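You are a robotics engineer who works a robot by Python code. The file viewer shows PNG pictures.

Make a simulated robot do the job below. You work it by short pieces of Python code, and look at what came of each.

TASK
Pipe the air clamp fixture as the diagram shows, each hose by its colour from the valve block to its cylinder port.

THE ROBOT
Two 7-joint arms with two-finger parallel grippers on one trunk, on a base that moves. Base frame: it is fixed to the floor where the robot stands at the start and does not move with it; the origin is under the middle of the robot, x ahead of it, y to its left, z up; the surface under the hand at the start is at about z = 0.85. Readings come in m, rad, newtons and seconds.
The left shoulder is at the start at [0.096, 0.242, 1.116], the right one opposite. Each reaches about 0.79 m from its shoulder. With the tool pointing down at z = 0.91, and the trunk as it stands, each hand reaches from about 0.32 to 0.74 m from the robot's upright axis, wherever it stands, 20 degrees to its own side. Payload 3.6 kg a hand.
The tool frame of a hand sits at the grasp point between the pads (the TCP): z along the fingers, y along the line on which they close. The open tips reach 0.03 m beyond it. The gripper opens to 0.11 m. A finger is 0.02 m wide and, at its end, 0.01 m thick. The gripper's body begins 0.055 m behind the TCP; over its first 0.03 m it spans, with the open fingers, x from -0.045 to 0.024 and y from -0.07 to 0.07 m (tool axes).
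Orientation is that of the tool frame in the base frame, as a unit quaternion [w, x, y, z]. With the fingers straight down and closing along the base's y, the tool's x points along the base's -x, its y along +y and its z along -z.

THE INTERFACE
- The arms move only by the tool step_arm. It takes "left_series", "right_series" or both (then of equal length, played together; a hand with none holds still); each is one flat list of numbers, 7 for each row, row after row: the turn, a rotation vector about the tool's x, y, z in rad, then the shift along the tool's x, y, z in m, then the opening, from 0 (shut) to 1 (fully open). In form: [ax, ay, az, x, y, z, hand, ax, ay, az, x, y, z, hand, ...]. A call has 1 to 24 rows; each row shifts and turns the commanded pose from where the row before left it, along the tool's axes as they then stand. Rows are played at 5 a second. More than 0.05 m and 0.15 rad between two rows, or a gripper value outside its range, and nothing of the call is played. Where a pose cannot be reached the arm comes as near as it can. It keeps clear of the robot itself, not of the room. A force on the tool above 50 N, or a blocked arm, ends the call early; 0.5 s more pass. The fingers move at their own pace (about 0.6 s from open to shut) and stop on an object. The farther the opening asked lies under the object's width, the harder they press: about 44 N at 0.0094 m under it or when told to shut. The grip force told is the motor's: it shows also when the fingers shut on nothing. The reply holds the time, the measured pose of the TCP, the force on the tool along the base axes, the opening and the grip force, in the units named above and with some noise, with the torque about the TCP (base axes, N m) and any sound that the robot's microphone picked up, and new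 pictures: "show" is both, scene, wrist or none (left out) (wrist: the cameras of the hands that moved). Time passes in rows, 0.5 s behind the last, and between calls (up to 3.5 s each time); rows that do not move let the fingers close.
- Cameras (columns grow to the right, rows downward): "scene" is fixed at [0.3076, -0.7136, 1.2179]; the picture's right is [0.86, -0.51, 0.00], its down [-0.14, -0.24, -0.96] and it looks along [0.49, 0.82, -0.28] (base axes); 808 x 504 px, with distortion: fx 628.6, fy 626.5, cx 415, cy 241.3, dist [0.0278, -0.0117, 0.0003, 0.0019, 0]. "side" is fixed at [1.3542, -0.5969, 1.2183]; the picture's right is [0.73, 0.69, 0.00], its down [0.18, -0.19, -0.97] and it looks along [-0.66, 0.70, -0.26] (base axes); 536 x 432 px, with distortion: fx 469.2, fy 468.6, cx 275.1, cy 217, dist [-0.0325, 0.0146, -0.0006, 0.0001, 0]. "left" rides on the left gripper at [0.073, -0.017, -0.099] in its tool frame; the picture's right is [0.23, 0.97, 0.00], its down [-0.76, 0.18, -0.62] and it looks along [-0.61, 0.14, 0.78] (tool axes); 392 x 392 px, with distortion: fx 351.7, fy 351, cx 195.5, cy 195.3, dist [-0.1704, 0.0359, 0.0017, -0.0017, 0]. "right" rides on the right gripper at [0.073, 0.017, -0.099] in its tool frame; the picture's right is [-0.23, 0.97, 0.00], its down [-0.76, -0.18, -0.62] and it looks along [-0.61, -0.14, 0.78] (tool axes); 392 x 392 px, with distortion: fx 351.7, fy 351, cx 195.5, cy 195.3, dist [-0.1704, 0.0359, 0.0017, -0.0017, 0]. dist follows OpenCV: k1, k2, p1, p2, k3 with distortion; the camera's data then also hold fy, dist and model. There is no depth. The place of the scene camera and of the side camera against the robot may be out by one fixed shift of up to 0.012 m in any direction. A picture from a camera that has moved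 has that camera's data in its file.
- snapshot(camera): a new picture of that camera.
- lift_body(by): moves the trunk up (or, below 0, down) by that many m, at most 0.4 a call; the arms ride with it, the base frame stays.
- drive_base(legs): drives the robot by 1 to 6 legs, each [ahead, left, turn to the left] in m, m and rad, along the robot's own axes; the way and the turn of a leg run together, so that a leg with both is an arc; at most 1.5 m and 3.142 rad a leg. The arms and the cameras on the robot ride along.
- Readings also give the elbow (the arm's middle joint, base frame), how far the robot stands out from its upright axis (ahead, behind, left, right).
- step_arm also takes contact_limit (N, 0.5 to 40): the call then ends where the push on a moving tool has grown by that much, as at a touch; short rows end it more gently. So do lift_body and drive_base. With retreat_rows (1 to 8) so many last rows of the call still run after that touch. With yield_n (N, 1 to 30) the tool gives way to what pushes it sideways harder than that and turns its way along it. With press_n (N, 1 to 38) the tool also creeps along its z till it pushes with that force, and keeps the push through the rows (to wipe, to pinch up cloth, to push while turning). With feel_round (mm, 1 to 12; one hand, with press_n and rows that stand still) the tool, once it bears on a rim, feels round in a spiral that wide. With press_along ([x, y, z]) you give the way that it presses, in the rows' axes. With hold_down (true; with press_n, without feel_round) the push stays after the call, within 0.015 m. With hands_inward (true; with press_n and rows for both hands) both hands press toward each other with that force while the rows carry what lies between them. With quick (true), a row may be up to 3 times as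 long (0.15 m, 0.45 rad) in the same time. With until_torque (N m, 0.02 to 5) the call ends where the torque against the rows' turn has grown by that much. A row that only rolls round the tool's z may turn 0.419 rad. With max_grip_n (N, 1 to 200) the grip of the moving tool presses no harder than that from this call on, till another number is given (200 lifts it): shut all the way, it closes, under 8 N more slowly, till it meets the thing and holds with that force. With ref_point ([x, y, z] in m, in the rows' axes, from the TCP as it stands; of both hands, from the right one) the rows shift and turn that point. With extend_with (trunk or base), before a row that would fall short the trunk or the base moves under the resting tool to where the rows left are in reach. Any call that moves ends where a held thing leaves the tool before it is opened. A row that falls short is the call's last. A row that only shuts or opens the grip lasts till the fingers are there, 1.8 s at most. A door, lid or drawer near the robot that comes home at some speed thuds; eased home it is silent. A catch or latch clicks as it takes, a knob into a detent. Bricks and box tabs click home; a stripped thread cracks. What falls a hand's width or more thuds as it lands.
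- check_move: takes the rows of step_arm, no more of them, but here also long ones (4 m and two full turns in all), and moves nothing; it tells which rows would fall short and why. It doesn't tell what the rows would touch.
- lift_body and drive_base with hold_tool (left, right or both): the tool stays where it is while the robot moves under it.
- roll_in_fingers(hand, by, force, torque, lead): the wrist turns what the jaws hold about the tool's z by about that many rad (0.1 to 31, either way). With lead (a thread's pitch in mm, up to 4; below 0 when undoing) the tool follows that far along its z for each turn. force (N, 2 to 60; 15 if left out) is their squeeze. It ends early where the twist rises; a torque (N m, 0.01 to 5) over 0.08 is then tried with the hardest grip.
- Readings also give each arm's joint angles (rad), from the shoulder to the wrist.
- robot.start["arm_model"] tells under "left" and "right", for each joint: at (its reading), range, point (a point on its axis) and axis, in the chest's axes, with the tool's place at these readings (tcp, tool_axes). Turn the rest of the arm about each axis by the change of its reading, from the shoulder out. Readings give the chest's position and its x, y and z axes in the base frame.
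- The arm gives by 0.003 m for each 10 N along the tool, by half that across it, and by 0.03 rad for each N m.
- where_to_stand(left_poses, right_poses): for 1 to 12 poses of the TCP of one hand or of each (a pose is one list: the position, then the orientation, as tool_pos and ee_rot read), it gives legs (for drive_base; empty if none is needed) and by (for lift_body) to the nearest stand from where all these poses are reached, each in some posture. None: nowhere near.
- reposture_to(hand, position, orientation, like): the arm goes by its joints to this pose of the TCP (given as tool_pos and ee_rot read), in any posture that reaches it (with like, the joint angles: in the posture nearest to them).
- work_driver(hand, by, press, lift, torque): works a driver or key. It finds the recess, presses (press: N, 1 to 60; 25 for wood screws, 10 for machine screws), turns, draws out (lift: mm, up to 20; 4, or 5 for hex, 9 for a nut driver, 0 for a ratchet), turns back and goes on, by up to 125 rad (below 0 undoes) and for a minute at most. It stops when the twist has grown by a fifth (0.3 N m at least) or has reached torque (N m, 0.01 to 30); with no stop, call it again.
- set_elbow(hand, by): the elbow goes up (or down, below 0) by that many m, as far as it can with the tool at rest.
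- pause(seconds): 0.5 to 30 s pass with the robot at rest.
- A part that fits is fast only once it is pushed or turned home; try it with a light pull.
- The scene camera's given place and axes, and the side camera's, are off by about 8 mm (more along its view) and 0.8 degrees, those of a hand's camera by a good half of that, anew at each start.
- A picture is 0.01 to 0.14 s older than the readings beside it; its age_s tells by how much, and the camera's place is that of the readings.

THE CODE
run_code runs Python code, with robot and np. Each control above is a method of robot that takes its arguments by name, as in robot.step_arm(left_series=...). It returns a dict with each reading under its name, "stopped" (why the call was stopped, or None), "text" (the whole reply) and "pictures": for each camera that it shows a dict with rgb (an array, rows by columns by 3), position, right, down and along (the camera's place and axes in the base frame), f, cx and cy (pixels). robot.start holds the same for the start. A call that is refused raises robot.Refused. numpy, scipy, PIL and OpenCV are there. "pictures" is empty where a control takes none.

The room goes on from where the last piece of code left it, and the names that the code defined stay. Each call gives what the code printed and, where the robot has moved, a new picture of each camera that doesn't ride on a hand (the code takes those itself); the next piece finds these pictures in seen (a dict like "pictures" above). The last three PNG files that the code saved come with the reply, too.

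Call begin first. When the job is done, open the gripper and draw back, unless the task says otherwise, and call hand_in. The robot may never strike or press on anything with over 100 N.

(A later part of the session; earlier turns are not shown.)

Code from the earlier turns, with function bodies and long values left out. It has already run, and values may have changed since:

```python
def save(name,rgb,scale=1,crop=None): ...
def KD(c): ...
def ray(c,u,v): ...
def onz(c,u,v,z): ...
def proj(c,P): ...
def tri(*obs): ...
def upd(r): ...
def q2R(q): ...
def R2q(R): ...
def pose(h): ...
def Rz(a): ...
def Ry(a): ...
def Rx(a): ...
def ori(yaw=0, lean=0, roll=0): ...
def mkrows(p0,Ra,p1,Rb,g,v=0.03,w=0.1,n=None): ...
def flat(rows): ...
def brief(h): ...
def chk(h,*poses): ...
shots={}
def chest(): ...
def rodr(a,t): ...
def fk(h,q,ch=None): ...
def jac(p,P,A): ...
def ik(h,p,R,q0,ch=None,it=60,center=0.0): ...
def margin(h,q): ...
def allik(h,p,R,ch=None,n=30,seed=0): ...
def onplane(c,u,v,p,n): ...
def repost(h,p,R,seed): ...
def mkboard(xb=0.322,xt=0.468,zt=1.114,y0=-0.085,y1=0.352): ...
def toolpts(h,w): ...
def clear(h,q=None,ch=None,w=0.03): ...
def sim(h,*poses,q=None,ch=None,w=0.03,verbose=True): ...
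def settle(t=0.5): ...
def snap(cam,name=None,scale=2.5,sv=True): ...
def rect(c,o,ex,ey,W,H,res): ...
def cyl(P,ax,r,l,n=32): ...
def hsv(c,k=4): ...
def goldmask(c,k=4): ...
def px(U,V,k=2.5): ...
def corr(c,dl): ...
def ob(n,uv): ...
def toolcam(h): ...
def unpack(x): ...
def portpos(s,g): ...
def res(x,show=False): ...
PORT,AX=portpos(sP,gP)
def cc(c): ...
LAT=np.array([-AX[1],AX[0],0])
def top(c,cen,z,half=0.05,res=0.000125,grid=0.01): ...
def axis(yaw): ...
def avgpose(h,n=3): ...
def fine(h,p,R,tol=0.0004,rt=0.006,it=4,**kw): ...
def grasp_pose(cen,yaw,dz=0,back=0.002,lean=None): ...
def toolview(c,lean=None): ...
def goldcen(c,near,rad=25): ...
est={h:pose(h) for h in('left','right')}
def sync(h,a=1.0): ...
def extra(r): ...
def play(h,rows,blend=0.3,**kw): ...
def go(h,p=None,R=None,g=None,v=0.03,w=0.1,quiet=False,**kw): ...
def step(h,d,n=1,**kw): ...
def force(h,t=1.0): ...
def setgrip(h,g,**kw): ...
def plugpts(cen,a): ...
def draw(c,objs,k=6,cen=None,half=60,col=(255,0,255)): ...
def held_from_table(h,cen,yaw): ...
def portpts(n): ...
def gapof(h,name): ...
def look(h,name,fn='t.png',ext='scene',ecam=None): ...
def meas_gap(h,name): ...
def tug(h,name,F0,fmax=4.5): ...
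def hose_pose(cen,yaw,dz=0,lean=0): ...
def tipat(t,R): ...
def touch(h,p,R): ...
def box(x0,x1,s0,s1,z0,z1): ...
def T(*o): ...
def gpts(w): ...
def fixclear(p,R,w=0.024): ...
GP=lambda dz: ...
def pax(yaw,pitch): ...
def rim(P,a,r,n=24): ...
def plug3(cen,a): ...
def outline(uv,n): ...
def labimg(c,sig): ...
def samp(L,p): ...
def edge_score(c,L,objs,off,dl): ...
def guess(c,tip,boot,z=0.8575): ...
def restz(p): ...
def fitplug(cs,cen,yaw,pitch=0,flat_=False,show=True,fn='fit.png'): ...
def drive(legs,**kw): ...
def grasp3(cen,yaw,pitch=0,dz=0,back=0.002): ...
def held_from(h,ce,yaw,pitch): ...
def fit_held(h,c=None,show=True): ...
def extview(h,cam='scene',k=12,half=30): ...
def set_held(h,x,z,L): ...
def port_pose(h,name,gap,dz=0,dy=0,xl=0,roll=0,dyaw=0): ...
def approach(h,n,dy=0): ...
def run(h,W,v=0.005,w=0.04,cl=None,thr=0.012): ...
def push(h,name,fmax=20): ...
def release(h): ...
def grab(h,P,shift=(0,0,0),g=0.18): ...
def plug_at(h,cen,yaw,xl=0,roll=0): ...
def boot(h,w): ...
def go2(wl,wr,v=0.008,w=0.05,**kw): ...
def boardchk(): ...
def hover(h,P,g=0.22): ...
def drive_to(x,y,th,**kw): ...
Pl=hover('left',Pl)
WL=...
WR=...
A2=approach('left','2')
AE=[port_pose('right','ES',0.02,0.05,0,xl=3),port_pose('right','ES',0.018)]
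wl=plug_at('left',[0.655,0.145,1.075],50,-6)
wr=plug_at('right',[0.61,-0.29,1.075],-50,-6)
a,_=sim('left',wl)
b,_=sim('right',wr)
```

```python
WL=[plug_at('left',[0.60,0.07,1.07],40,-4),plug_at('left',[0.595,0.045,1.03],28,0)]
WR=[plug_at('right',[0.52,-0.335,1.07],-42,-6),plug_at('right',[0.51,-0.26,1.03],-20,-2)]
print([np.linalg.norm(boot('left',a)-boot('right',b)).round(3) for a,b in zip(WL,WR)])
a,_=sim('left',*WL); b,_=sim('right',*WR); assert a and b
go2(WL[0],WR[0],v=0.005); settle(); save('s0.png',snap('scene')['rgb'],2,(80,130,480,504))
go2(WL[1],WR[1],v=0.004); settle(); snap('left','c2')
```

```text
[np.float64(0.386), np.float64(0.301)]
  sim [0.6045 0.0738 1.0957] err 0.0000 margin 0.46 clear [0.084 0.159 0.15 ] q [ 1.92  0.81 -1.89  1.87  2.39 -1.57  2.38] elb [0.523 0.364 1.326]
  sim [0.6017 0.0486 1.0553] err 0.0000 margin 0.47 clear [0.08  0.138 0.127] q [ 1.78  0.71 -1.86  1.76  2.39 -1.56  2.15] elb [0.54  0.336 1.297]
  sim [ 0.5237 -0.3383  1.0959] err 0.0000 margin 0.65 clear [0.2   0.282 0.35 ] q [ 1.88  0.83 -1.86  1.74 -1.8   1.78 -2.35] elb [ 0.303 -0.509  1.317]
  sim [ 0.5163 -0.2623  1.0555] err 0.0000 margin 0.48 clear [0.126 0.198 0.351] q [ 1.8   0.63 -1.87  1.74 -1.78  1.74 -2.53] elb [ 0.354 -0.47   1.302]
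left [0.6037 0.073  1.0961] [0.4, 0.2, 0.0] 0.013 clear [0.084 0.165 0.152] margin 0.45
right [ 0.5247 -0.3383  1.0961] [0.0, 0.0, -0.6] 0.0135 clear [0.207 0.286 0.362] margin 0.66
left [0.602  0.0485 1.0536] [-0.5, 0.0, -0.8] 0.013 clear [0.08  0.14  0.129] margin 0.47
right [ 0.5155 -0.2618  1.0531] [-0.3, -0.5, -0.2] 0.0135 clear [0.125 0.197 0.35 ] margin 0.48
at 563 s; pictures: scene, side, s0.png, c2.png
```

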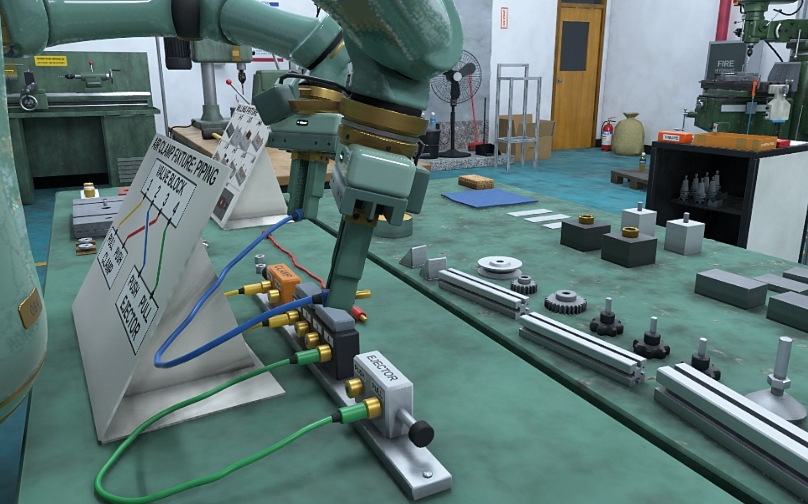

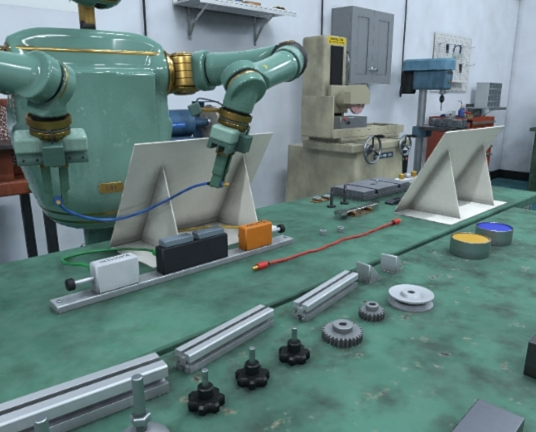

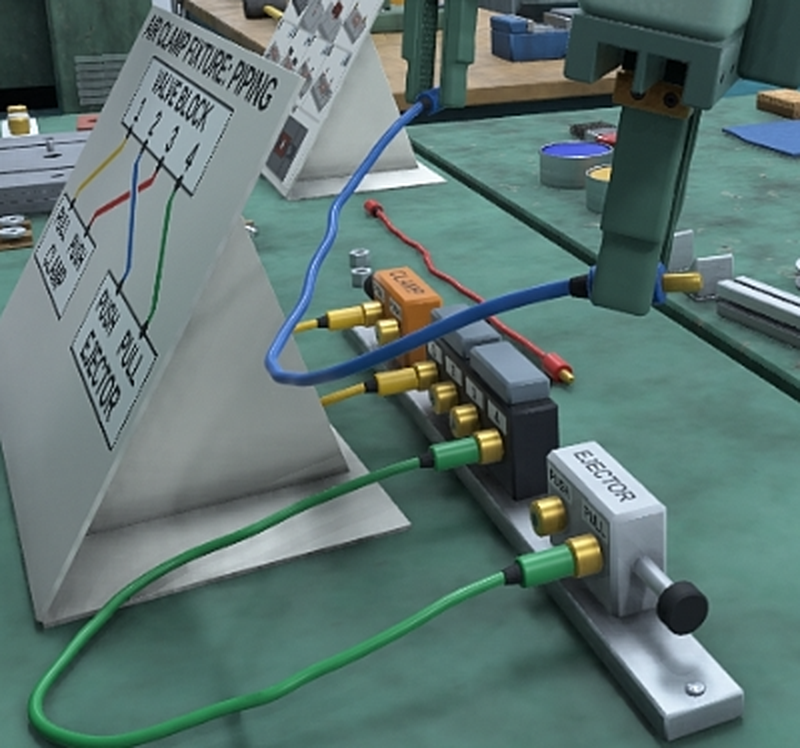

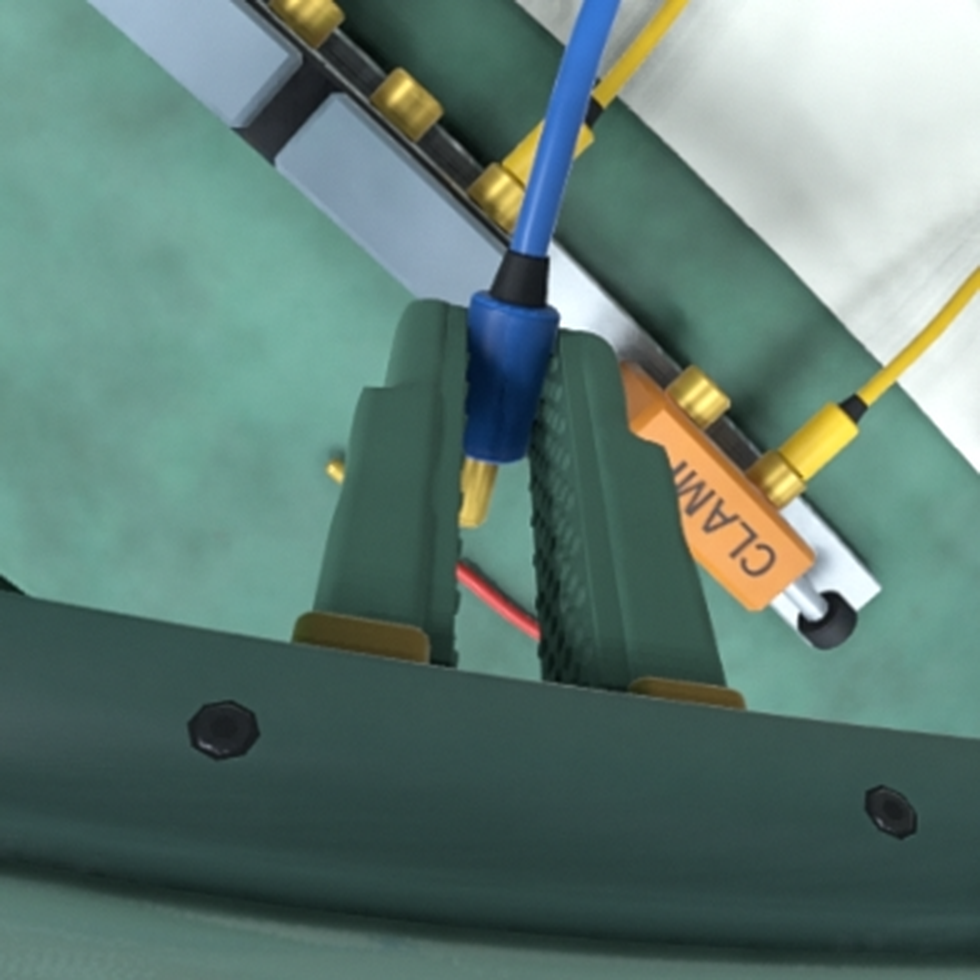

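```python
wl=plug_at('left',[0.60,0.045,0.975],28,2); wr=port_pose('right','ES',0.02,0.06,0,xl=2)
a,_=sim('left',wl); b,_=sim('right',wr,AE[1]); assert a and b
go2(wl,wr,v=0.004); boardchk()
run('right',AE[1:],cl=4); settle(); look('right','ES'); boardchk()
```

```text
sim [0.6075 0.049  1.    ] err 0.0000 margin 0.50 clear [0.075 0.109 0.103] q [ 1.68  0.69 -1.89  1.68  2.32 -1.46  2.04] elb [0.545 0.328 1.266]
  sim [ 0.5298 -0.1718  0.9761] err 0.0000 margin 0.32 clear [0.046 0.1   0.284] q [ 1.63  0.29 -1.91  1.51 -1.79  1.69 -2.69] elb [ 0.416 -0.385  1.253]
  sim [ 0.5309 -0.1719  0.9164] err 0.0000 margin 0.33 clear [0.045 0.089 0.266] q [ 1.52  0.26 -1.94  1.44 -1.86  1.57 -2.65] elb [ 0.416 -0.377  1.217]
left [0.6059 0.0483 1.0006] [-1.0, -0.1, 0.4] 0.013 clear [0.074 0.11  0.103] margin 0.54
right [ 0.5297 -0.1706  0.9746] [-0.6, 0.4, -0.6] 0.0135 clear [0.046 0.099 0.284] margin 0.32
board shift px [(0, 0, 0.89), (0, 0, 0.99), (0, 0, 0.99)]
[ 0.53   -0.1716  0.9162] [0.2, 0.8, -0.3] clear [0.049 0.087 0.267] margin 0.35
est gap,lat,z mm [18.3  0.  -0.1]
board shift px [(0, 0, 0.88), (0, 0, 0.99), (0, 0, 1.0)]
at 573 s; pictures: scene, side, t.png
```

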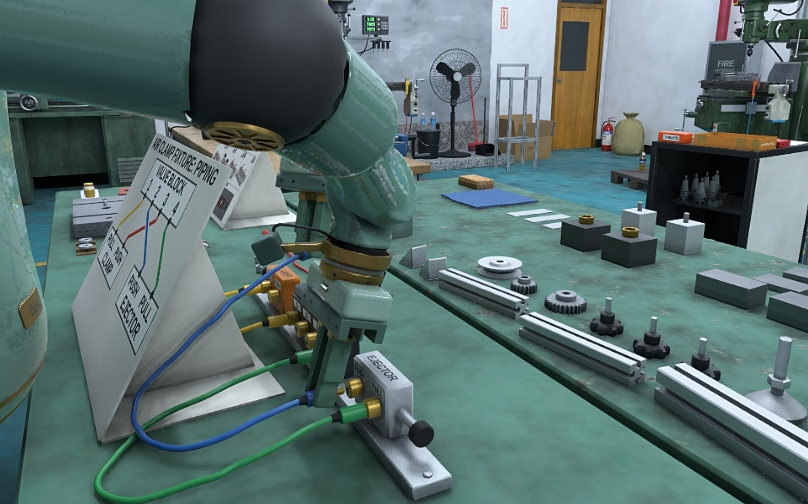

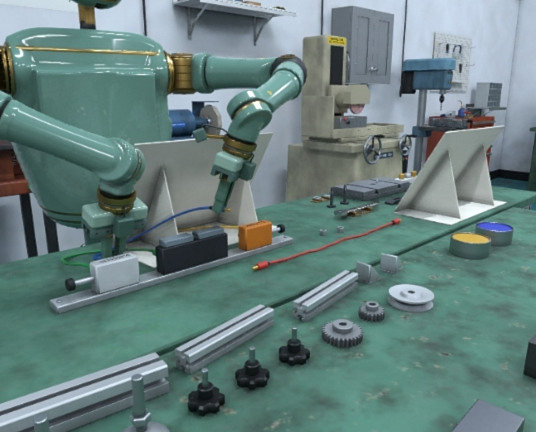

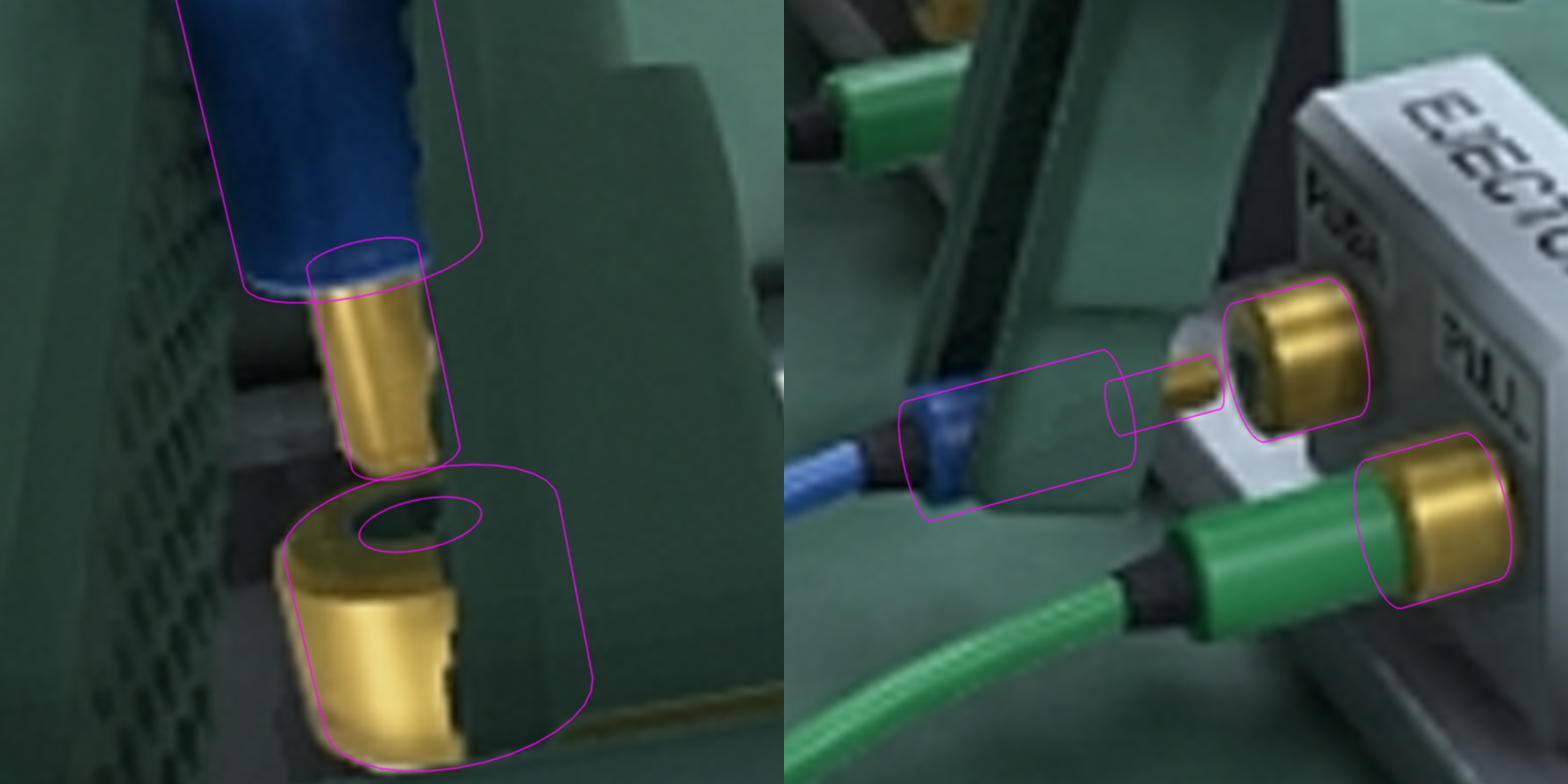

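```python
step('right',-0.0002*LAT+0.001*AX,1,blend=0)
F0,sn=push('right','ES')
if sn: tug('right','ES',F0)
look('right','ES','t0.png'); boardchk()
```

```text
0 [15.5  0.4 -0.8] [-0.9  0.4  0.3] 
1 [13.8  0.1 -1.5] [-0.1  1.3  0. ] 
2 [13.3  0.  -1.1] [-0.4  0.9  0.2] 
3 [13.6 -0.7 -1.3] [-1.   0.3  1. ] 
4 [11.5 -0.8 -0.6] [-2.  -1.1  1.6] 
5 [11.6  0.2 -1. ] [-3.3 -0.7  1.9] 
6 [ 6.9  0.6 -0.7] [-4.  -0.6 -1.1] 
7 [ 6.4  0.5 -0.7] [-4.5 -0.8 -0.1] 
8 [ 6.7 -0.9 -0.1] [-8.6 -1.2  0.7] 
9 [ 5.3  0.5 -1.1] [-12.1  -2.2   3.9] 
10 [ 3.4  0.  -0.1] [-14.3  -1.    2.7] 
MSG heard: snap
11 [-0.4 -0.5  0.2] [-12.4  -1.1   2.6] snap
12 [-0.5 -0.4  0.2] [-14.7  -1.5   4.2] 
tug [-0.5 -0.4  0.2] [-14.6  -1.5   3. ]
tug [-0.4 -0.4  0.2] [-11.3  -0.5   1.6]
tug [-0.5 -0.4  0.2] [-4.8 -0.9  1.8]
tug [-0.4 -0.5  0.1] [ 2.8  1.  -1.6]
tug [-0.4 -0.5  0.1] [ 4.2  0.9 -2.2]
tug [ 0.   0.2 -1.2] [ 9.6  0.4 -1.8]
relaxed [ 0.1  0.3 -1.1] [-0.7  0.4 -0.2]
est gap,lat,z mm [ 0.1  0.3 -1.1]
board shift px [(0, 0, 0.93), (0, 0, 0.99), (0, 0, 0.97)]
at 599 s; pictures: scene, side, t0.png
```

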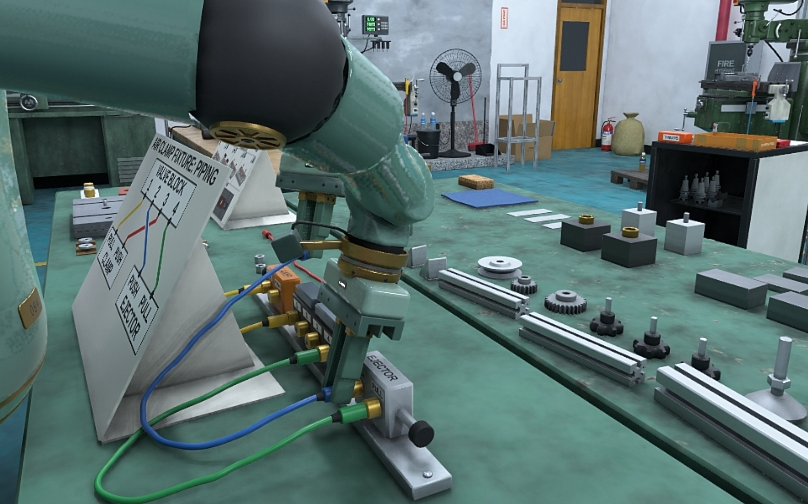

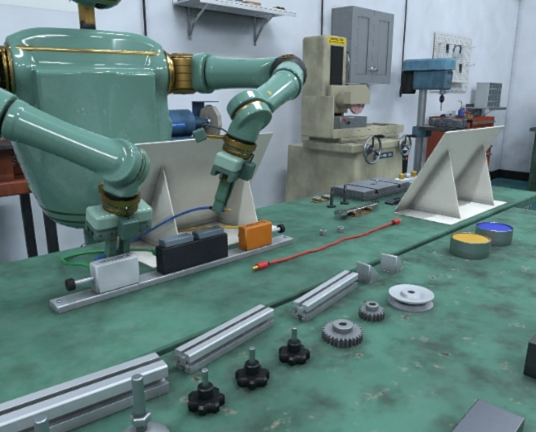

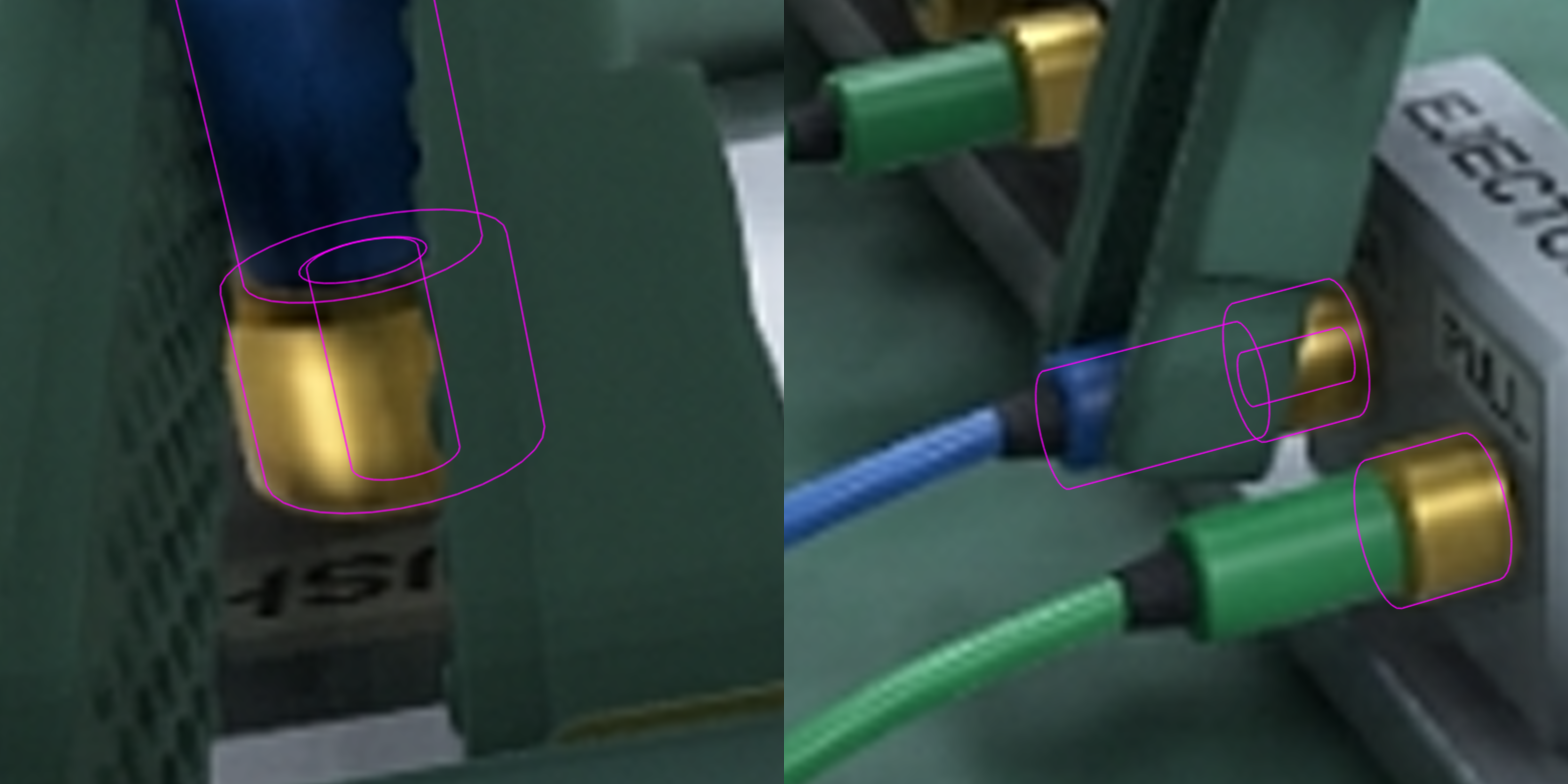

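```python
release('right'); go('right',[0.62,-0.33,1.05],ori(-60,12),v=0.02)
A2=[port_pose('left','2',-0.025,0.078,-0.005,xl=6,dyaw=18),port_pose('left','2',0.012,0.055,-0.008,xl=9,dyaw=12),port_pose('left','2',0.019,0.02,-0.002,xl=7,dyaw=5),port_pose('left','2',0.018)]
ok,_=sim('left',*A2,port_pose('left','2',0)); print([fixclear(*w,.014)[0] for w in A2]); assert ok
run('left',A2[:1],v=0.004); run('left',A2[1:],cl=4); settle(); look('left','2'); boardchk(); snap('left','c1')
```

```text
grip right 0.0224 0.1
[ 0.5804 -0.1727  0.9797] [-0.1, 0.3, 0.6] clear [0.072 0.141 0.25 ] margin 0.06
['right hand out of reach, approached as far as the arm can: row 5 (row 5: joint 7 at its end (1 is at the shoulder); short by 0.005 m and 0.0 rad)']
STOPPED short
[ 0.6107 -0.1742  0.9971] [0.3, 0.1, -0.5] clear [0.092 0.155 0.239] margin -0.02
right p [ 0.6191 -0.3304  1.0489] z [-0.1    0.187 -0.977] x [-0.484  0.849  0.212] F [-0.6, -0.3, 0.4] w 0.0224 gf 0.1 elb [0.3671, -0.4546, 1.2973] q [1.78, 0.555, -1.929, 1.267, -1.639, 1.614, -2.197] stop None
  sim [ 0.5863 -0.0037  0.9935] err 0.0000 margin 0.45 clear [0.06  0.106 0.095] q [ 1.62  0.51 -1.85  1.56  2.42 -1.55  1.9 ] elb [0.559 0.273 1.254]
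  sim [ 0.5506 -0.0053  0.9699] err 0.0000 margin 0.46 clear [0.029 0.084 0.08 ] q [ 1.56  0.49 -1.86  1.62  2.39 -1.53  1.85] elb [0.558 0.27  1.236]
  sim [ 0.5433 -0.0003  0.9353] err 0.0000 margin 0.52 clear [0.025 0.065 0.065] q [ 1.49  0.47 -1.88  1.61  2.29 -1.52  1.76] elb [0.557 0.262 1.217]
  sim [0.5414 0.0009 0.9164] err 0.0000 margin 0.66 clear [0.024 0.051 0.061] q [ 1.48  0.46 -1.9   1.67  2.1  -1.46  1.77] elb [0.556 0.26  1.212]
  sim [ 0.5594 -0.0002  0.9164] err 0.0000 margin 0.67 clear [0.039 0.059 0.06 ] q [ 1.48  0.45 -1.89  1.6   2.13 -1.49  1.72] elb [0.556 0.256 1.212]
[0.0289, 0.0297, 0.0219, 0.0213]
[ 0.5869 -0.0053  0.9954] [0.7, -0.1, 0.1] clear [0.06  0.106 0.094] margin 0.45
[ 0.5501 -0.0068  0.9707] [1.2, 0.6, 0.1] clear [0.03  0.084 0.08 ] margin 0.47
[0.5446 0.0001 0.9361] [0.7, -0.7, 0.3] clear [0.029 0.066 0.064] margin 0.57
[0.5426 0.002  0.9161] [0.3, 1.1, -0.5] clear [0.025 0.051 0.059] margin 0.67
est gap,lat,z mm [17.7  0.4 -0.1]
board shift px [(-1, 0, 0.79), (0, 0, 0.88), (0, 1, 0.92)]
at 617 s; pictures: scene, side, t.png, c1.png
```

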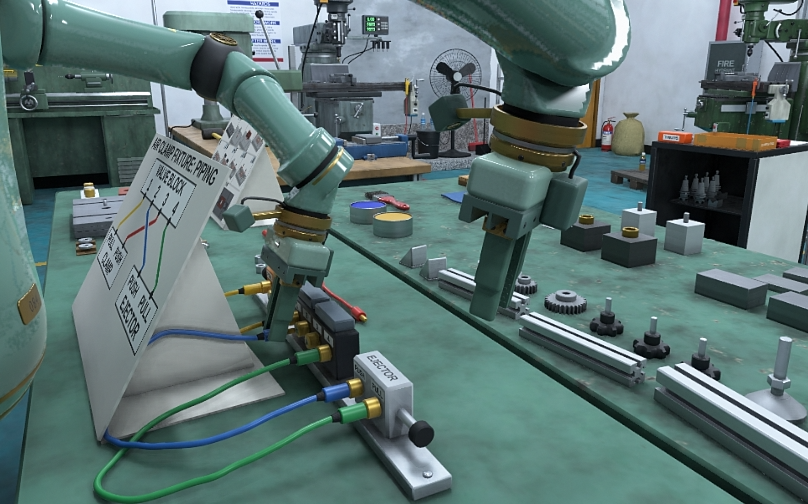

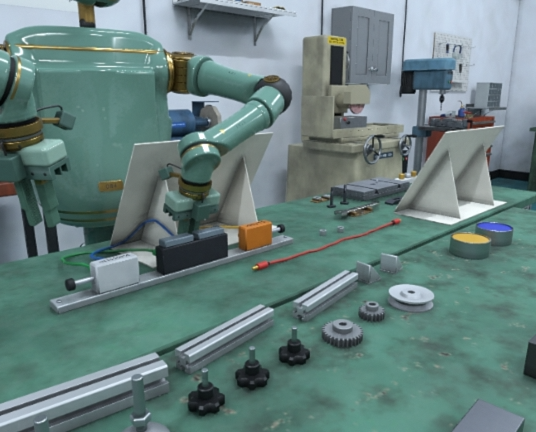

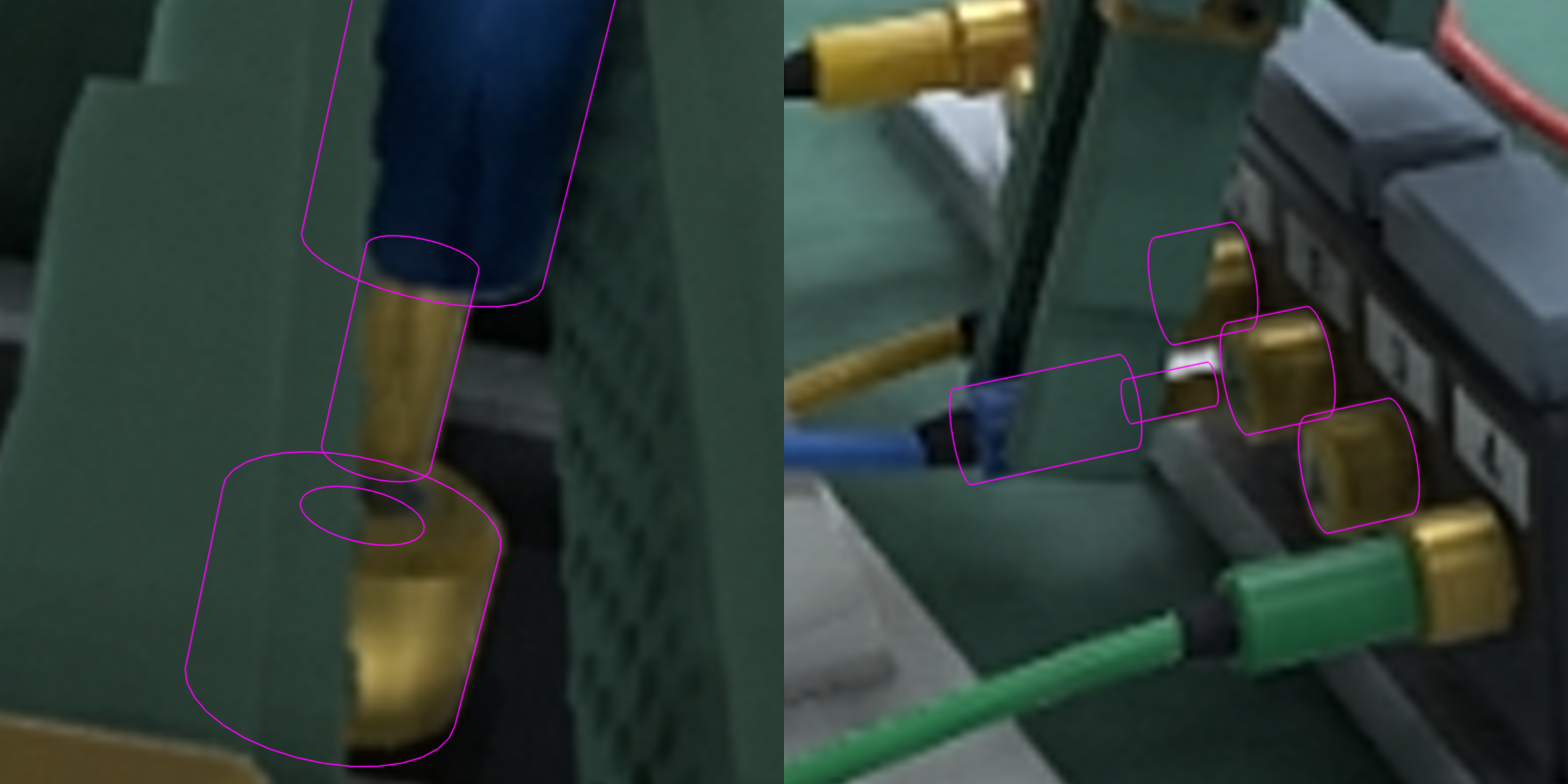

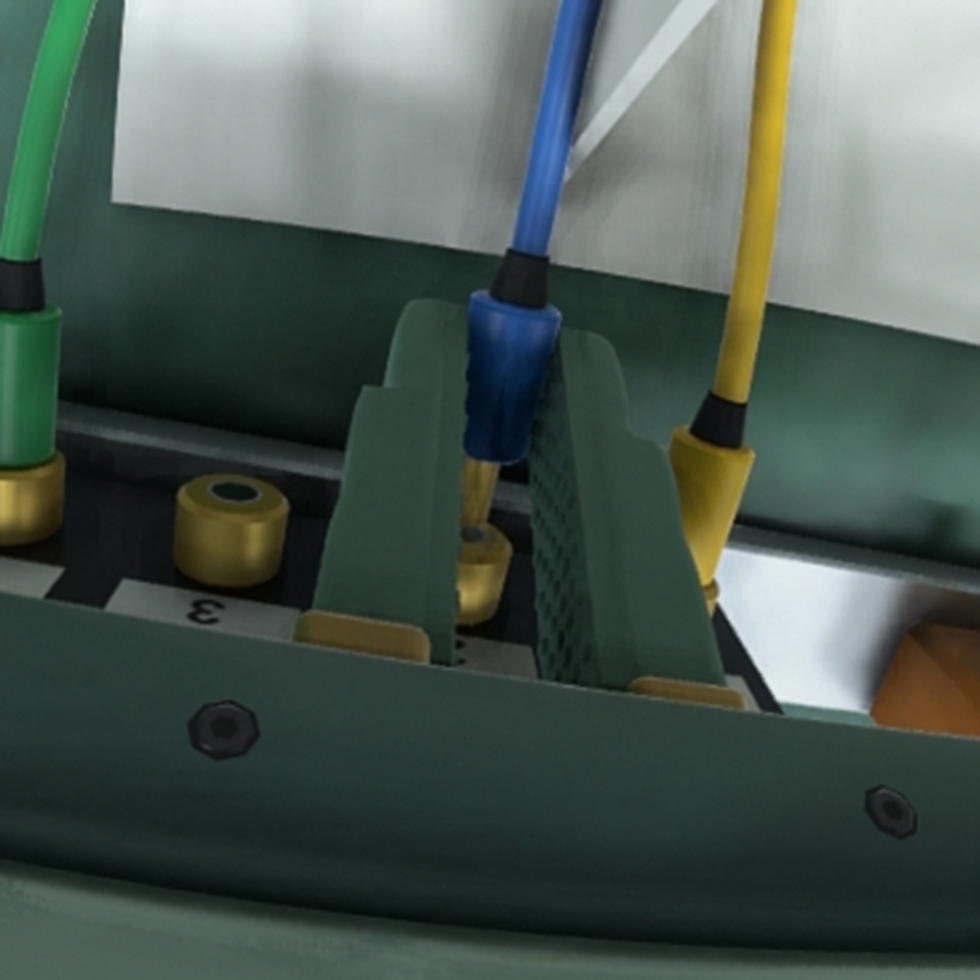

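```python
step('left',[0,0,-0.0002]+0.001*AX,1,blend=0)
F0,sn=push('left','2')
if sn: tug('left','2',F0)
look('left','2','t0.png'); boardchk()
```

```text
0 [14.1 -0.1  0.4] [-0.1 -0.8 -1. ] 
1 [13.9  0.4  0.3] [ 0.6 -0.6 -0.9] 
2 [12.2 -0.5 -0.1] [-0.8 -1.5  2.3] 
3 [12.5 -0.3 -0.1] [-1.4 -1.6  1.5] 
4 [11.8 -0.5  0.5] [-4.2 -0.9  2.8] 
5 [ 9.5 -0.8  0.2] [-5.4  1.   1.9] 
6 [ 7.  -0.1  1. ] [-4.7  1.2  2.7] 
7 [ 6.6 -0.   1. ] [-5.4 -1.8  0.8] 
8 [7.1 0.3 0.6] [-9.7  0.7  3.9] 
9 [ 5.3 -0.5  1.2] [-12.9   1.    2.5] 
10 [ 4.9 -0.5  1.2] [-15.8   0.3   1.4] 
MSG heard: snap
11 [ 0.8 -0.9  0.1] [-11.9   2.7   5.1] snap
12 [ 0.7 -0.9  0.1] [-17.2   3.7   5.2] 
tug [ 0.7 -0.9  0.1] [-16.7   3.2   5.7]
tug [ 0.7 -0.9 -0. ] [-9.3 -0.5  2. ]
tug [ 0.7 -0.9 -0. ] [-5.5  0.3  1.9]
tug [ 0.8 -0.9 -0.1] [2.1 0.9 0.6]
tug [ 0.8 -0.9 -0.1] [ 3.7 -0.2  0.5]
tug [ 0.8 -1.  -0.1] [5.7 1.2 2.9]
relaxed [ 0.7 -1.  -0. ] [1.2 2.6 3.3]
est gap,lat,z mm [ 0.7 -1.  -0. ]
board shift px [(-1, 0, 0.78), (0, 0, 0.87), (0, 1, 0.91)]
at 643 s; pictures: scene, side, t0.png
```

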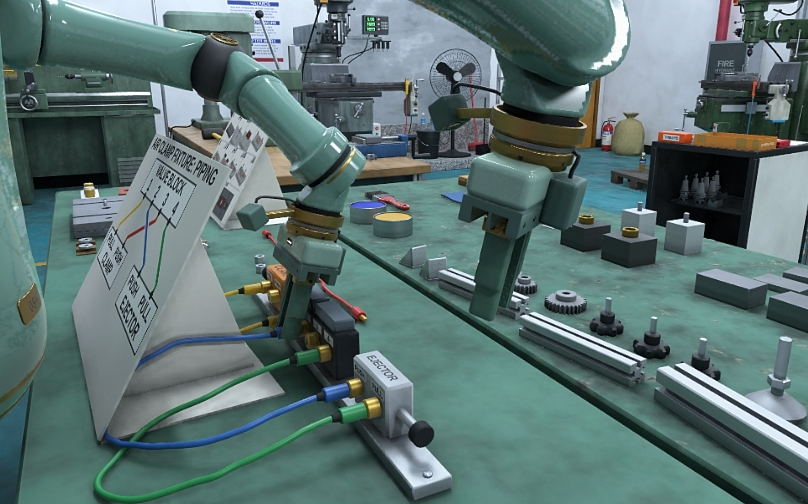

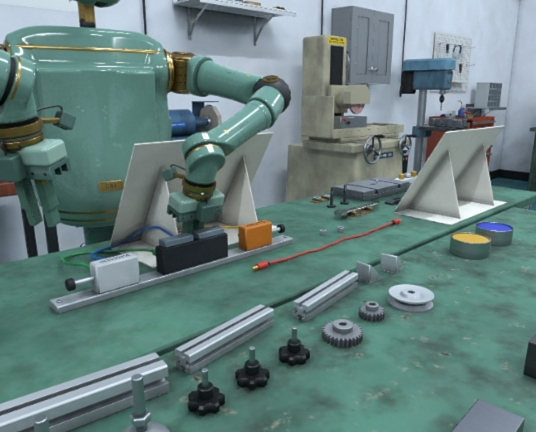

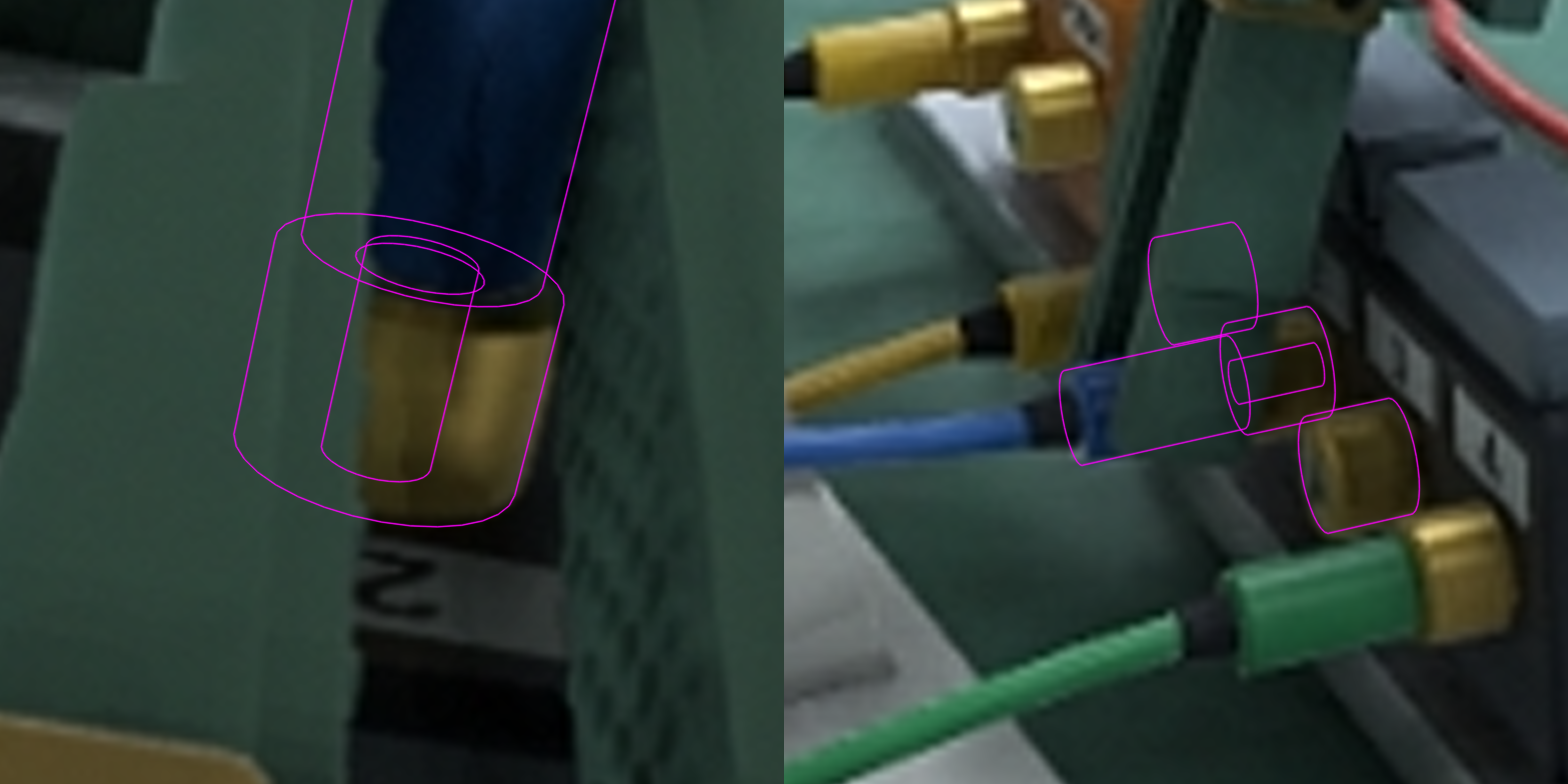

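```python
release('left')
W=[([0.66,0.37,1.05],ori(60,10))]; ok,_=sim('left',*W); assert ok; run('left',W,v=0.015,w=0.08); setgrip('left',0.8)
c=snap('left','c2')
drive_to(0.145,0.0,0.16,hold_tool='both'); boardchk()
Pr=(np.array([0.6905,0.083,0.8575]),-93.5,0)
W=[([0.67,0.03,1.02],ori(-93,17))]; ok,_=sim('right',*W,grasp3(*Pr,0.05),grasp3(*Pr)); print(fixclear(*grasp3(*Pr)))
```

```text
grip left 0.0225 0.1
[ 0.5917 -0.0016  0.9793] [-0.4, 0.4, -0.2] clear [0.06  0.099 0.086] margin 0.44
[0.6368 0.0001 1.0035] [0.1, 0.8, -0.8] clear [0.096 0.116 0.098] margin 0.45
  sim [0.66 0.37 1.05] err 0.0000 margin 0.46 clear [0.1   0.114 0.101] q [ 1.87  1.39 -1.93  1.58  2.31 -1.73  1.98] elb [0.406 0.492 1.28 ]
[0.6579 0.3705 1.0488] [-0.3, 0.3, -0.4] clear [0.119 0.133 0.162] margin 0.56
grip left 0.0873 0.0
drive None [0.1407, -0.0031, 0.16] [0.1739, 0.002, 1.2742]
[0.12  0.124 0.167] [0.223 0.293 0.281]
board shift px [(-1, 0, 0.79), (0, 0, 0.89), (-1, 0, 0.98)]
  sim [0.67 0.03 1.02] err 0.0000 margin 0.55 clear [0.103 0.131 0.192] q [ 1.65  0.4  -1.8   1.45 -1.79  1.25 -0.69] elb [ 0.542 -0.279  1.266]
  sim [0.6901 0.0762 0.9318] err 0.0000 margin 0.57 clear [0.12  0.081 0.116] q [ 1.46  0.17 -1.81  1.08 -1.79  1.15 -0.78] elb [ 0.537 -0.209  1.207]
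  sim [0.6901 0.0762 0.8818] err 0.0000 margin 0.52 clear [0.128 0.057 0.086] q [ 1.36  0.11 -1.81  0.94 -1.78  1.08 -0.85] elb [ 0.527 -0.193  1.175]
(0.0098, 0, array([-0.024, -0.07 , -0.055]))
at 662 s; pictures: scene, side, c2.png
```

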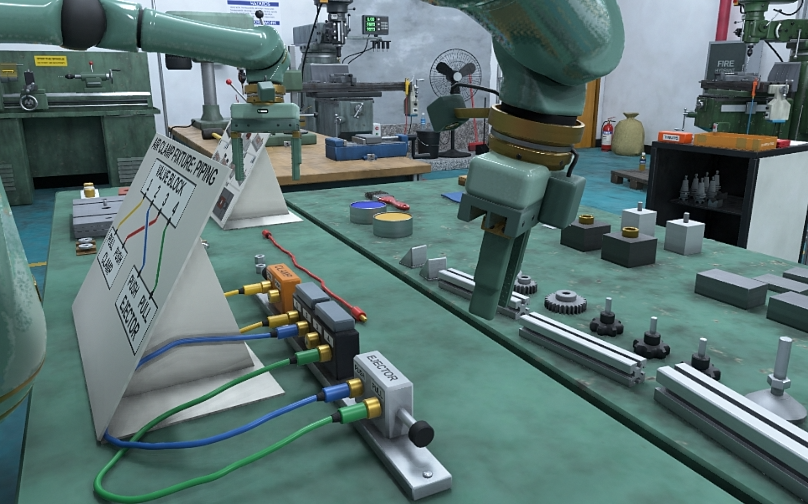

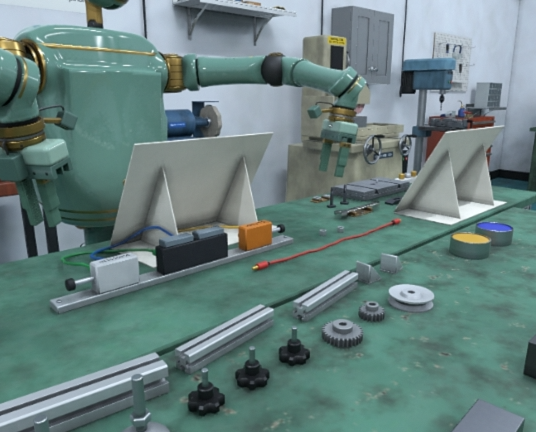

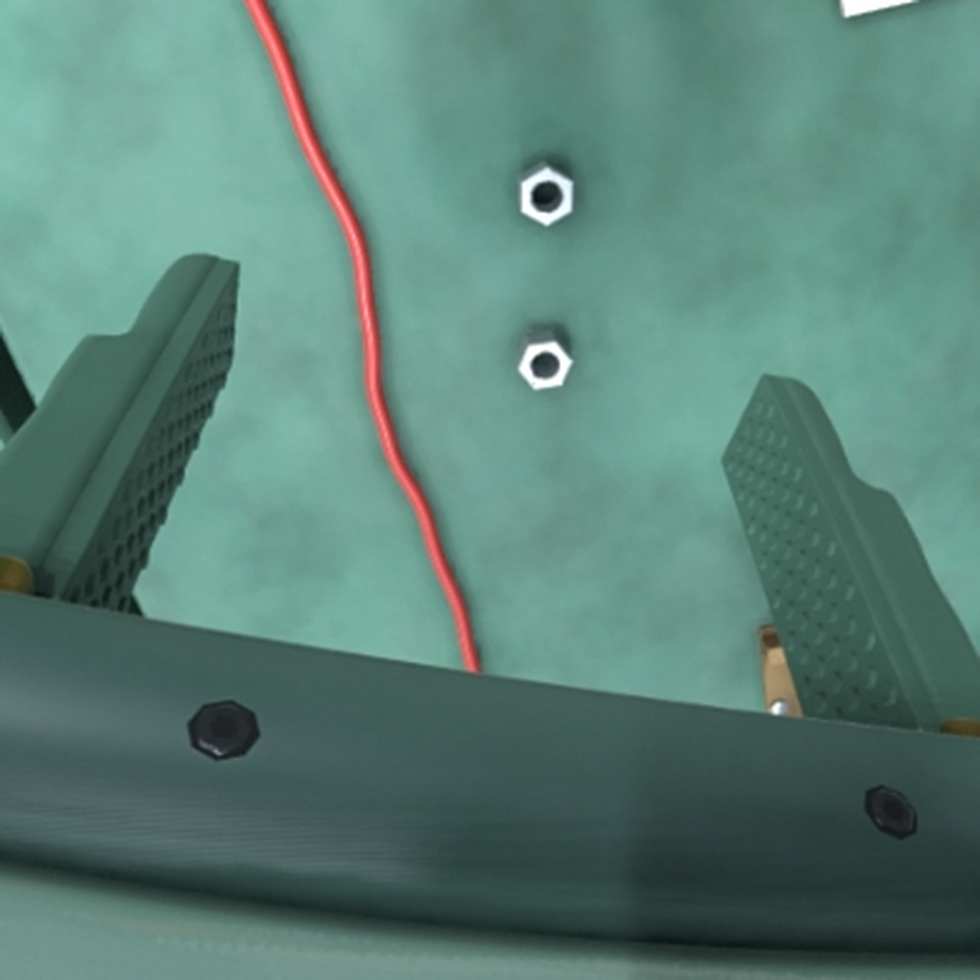

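```python
NUT0=[onz(cc(shots['c2']),*px(547,196),.865),onz(cc(shots['c2']),*px(545,364),.865)]; print(NUT0)
go('right',*W[0],g=0.5,v=0.02); settle()
Pr=hover('right',Pr)
```

```text
[array([0.6346, 0.3735, 0.865 ]), array([0.6512, 0.4306, 0.865 ])]
right p [0.6688 0.0299 1.0202] z [ 0.015  0.295 -0.955] x [0.049 0.954 0.295] F [-0.6, 1.4, -0.5] w 0.0552 gf 0.0 elb [0.5389, -0.2817, 1.264] q [1.653, 0.407, -1.789, 1.468, -1.798, 1.257, -0.682] stop None
  sim [0.6901 0.0762 0.9368] err 0.0000 margin 0.58 clear [0.12  0.084 0.119] q [ 1.47  0.18 -1.8   1.1  -1.79  1.16 -0.78] elb [ 0.538 -0.211  1.208]
  sim [0.6901 0.0762 0.8818] err 0.0000 margin 0.52 clear [0.128 0.058 0.086] q [ 1.36  0.12 -1.81  0.95 -1.79  1.08 -0.84] elb [ 0.528 -0.194  1.174]
plug [0.6897 0.0836 0.8575] yaw -93.6 pitch 0.0 off [-0. -0.] score 2285
right p [0.6887 0.0749 0.9066] z [ 0.013  0.292 -0.956] x [0.061 0.954 0.292] F [0.2, 0.4, 0.0] w 0.0244 gf 0.0 elb [0.5347, -0.2041, 1.1894] q [1.415, 0.157, -1.805, 1.038, -1.792, 1.121, -0.801] stop None
[0.134 0.07  0.104]
plug [0.6889 0.0821 0.8575] yaw -93.6 pitch 0.1 off [ 0.6 -2.9  0.7 -1.8  0.7  2.5  0.6  1. ] score 6927
plug [0.6895 0.083  0.8575] yaw -93.6 pitch 0.0 off [ 0.2 -1.1  0.1  0.3] score 4401
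at 672 s; pictures: scene, side, c1.png, f1.png
```

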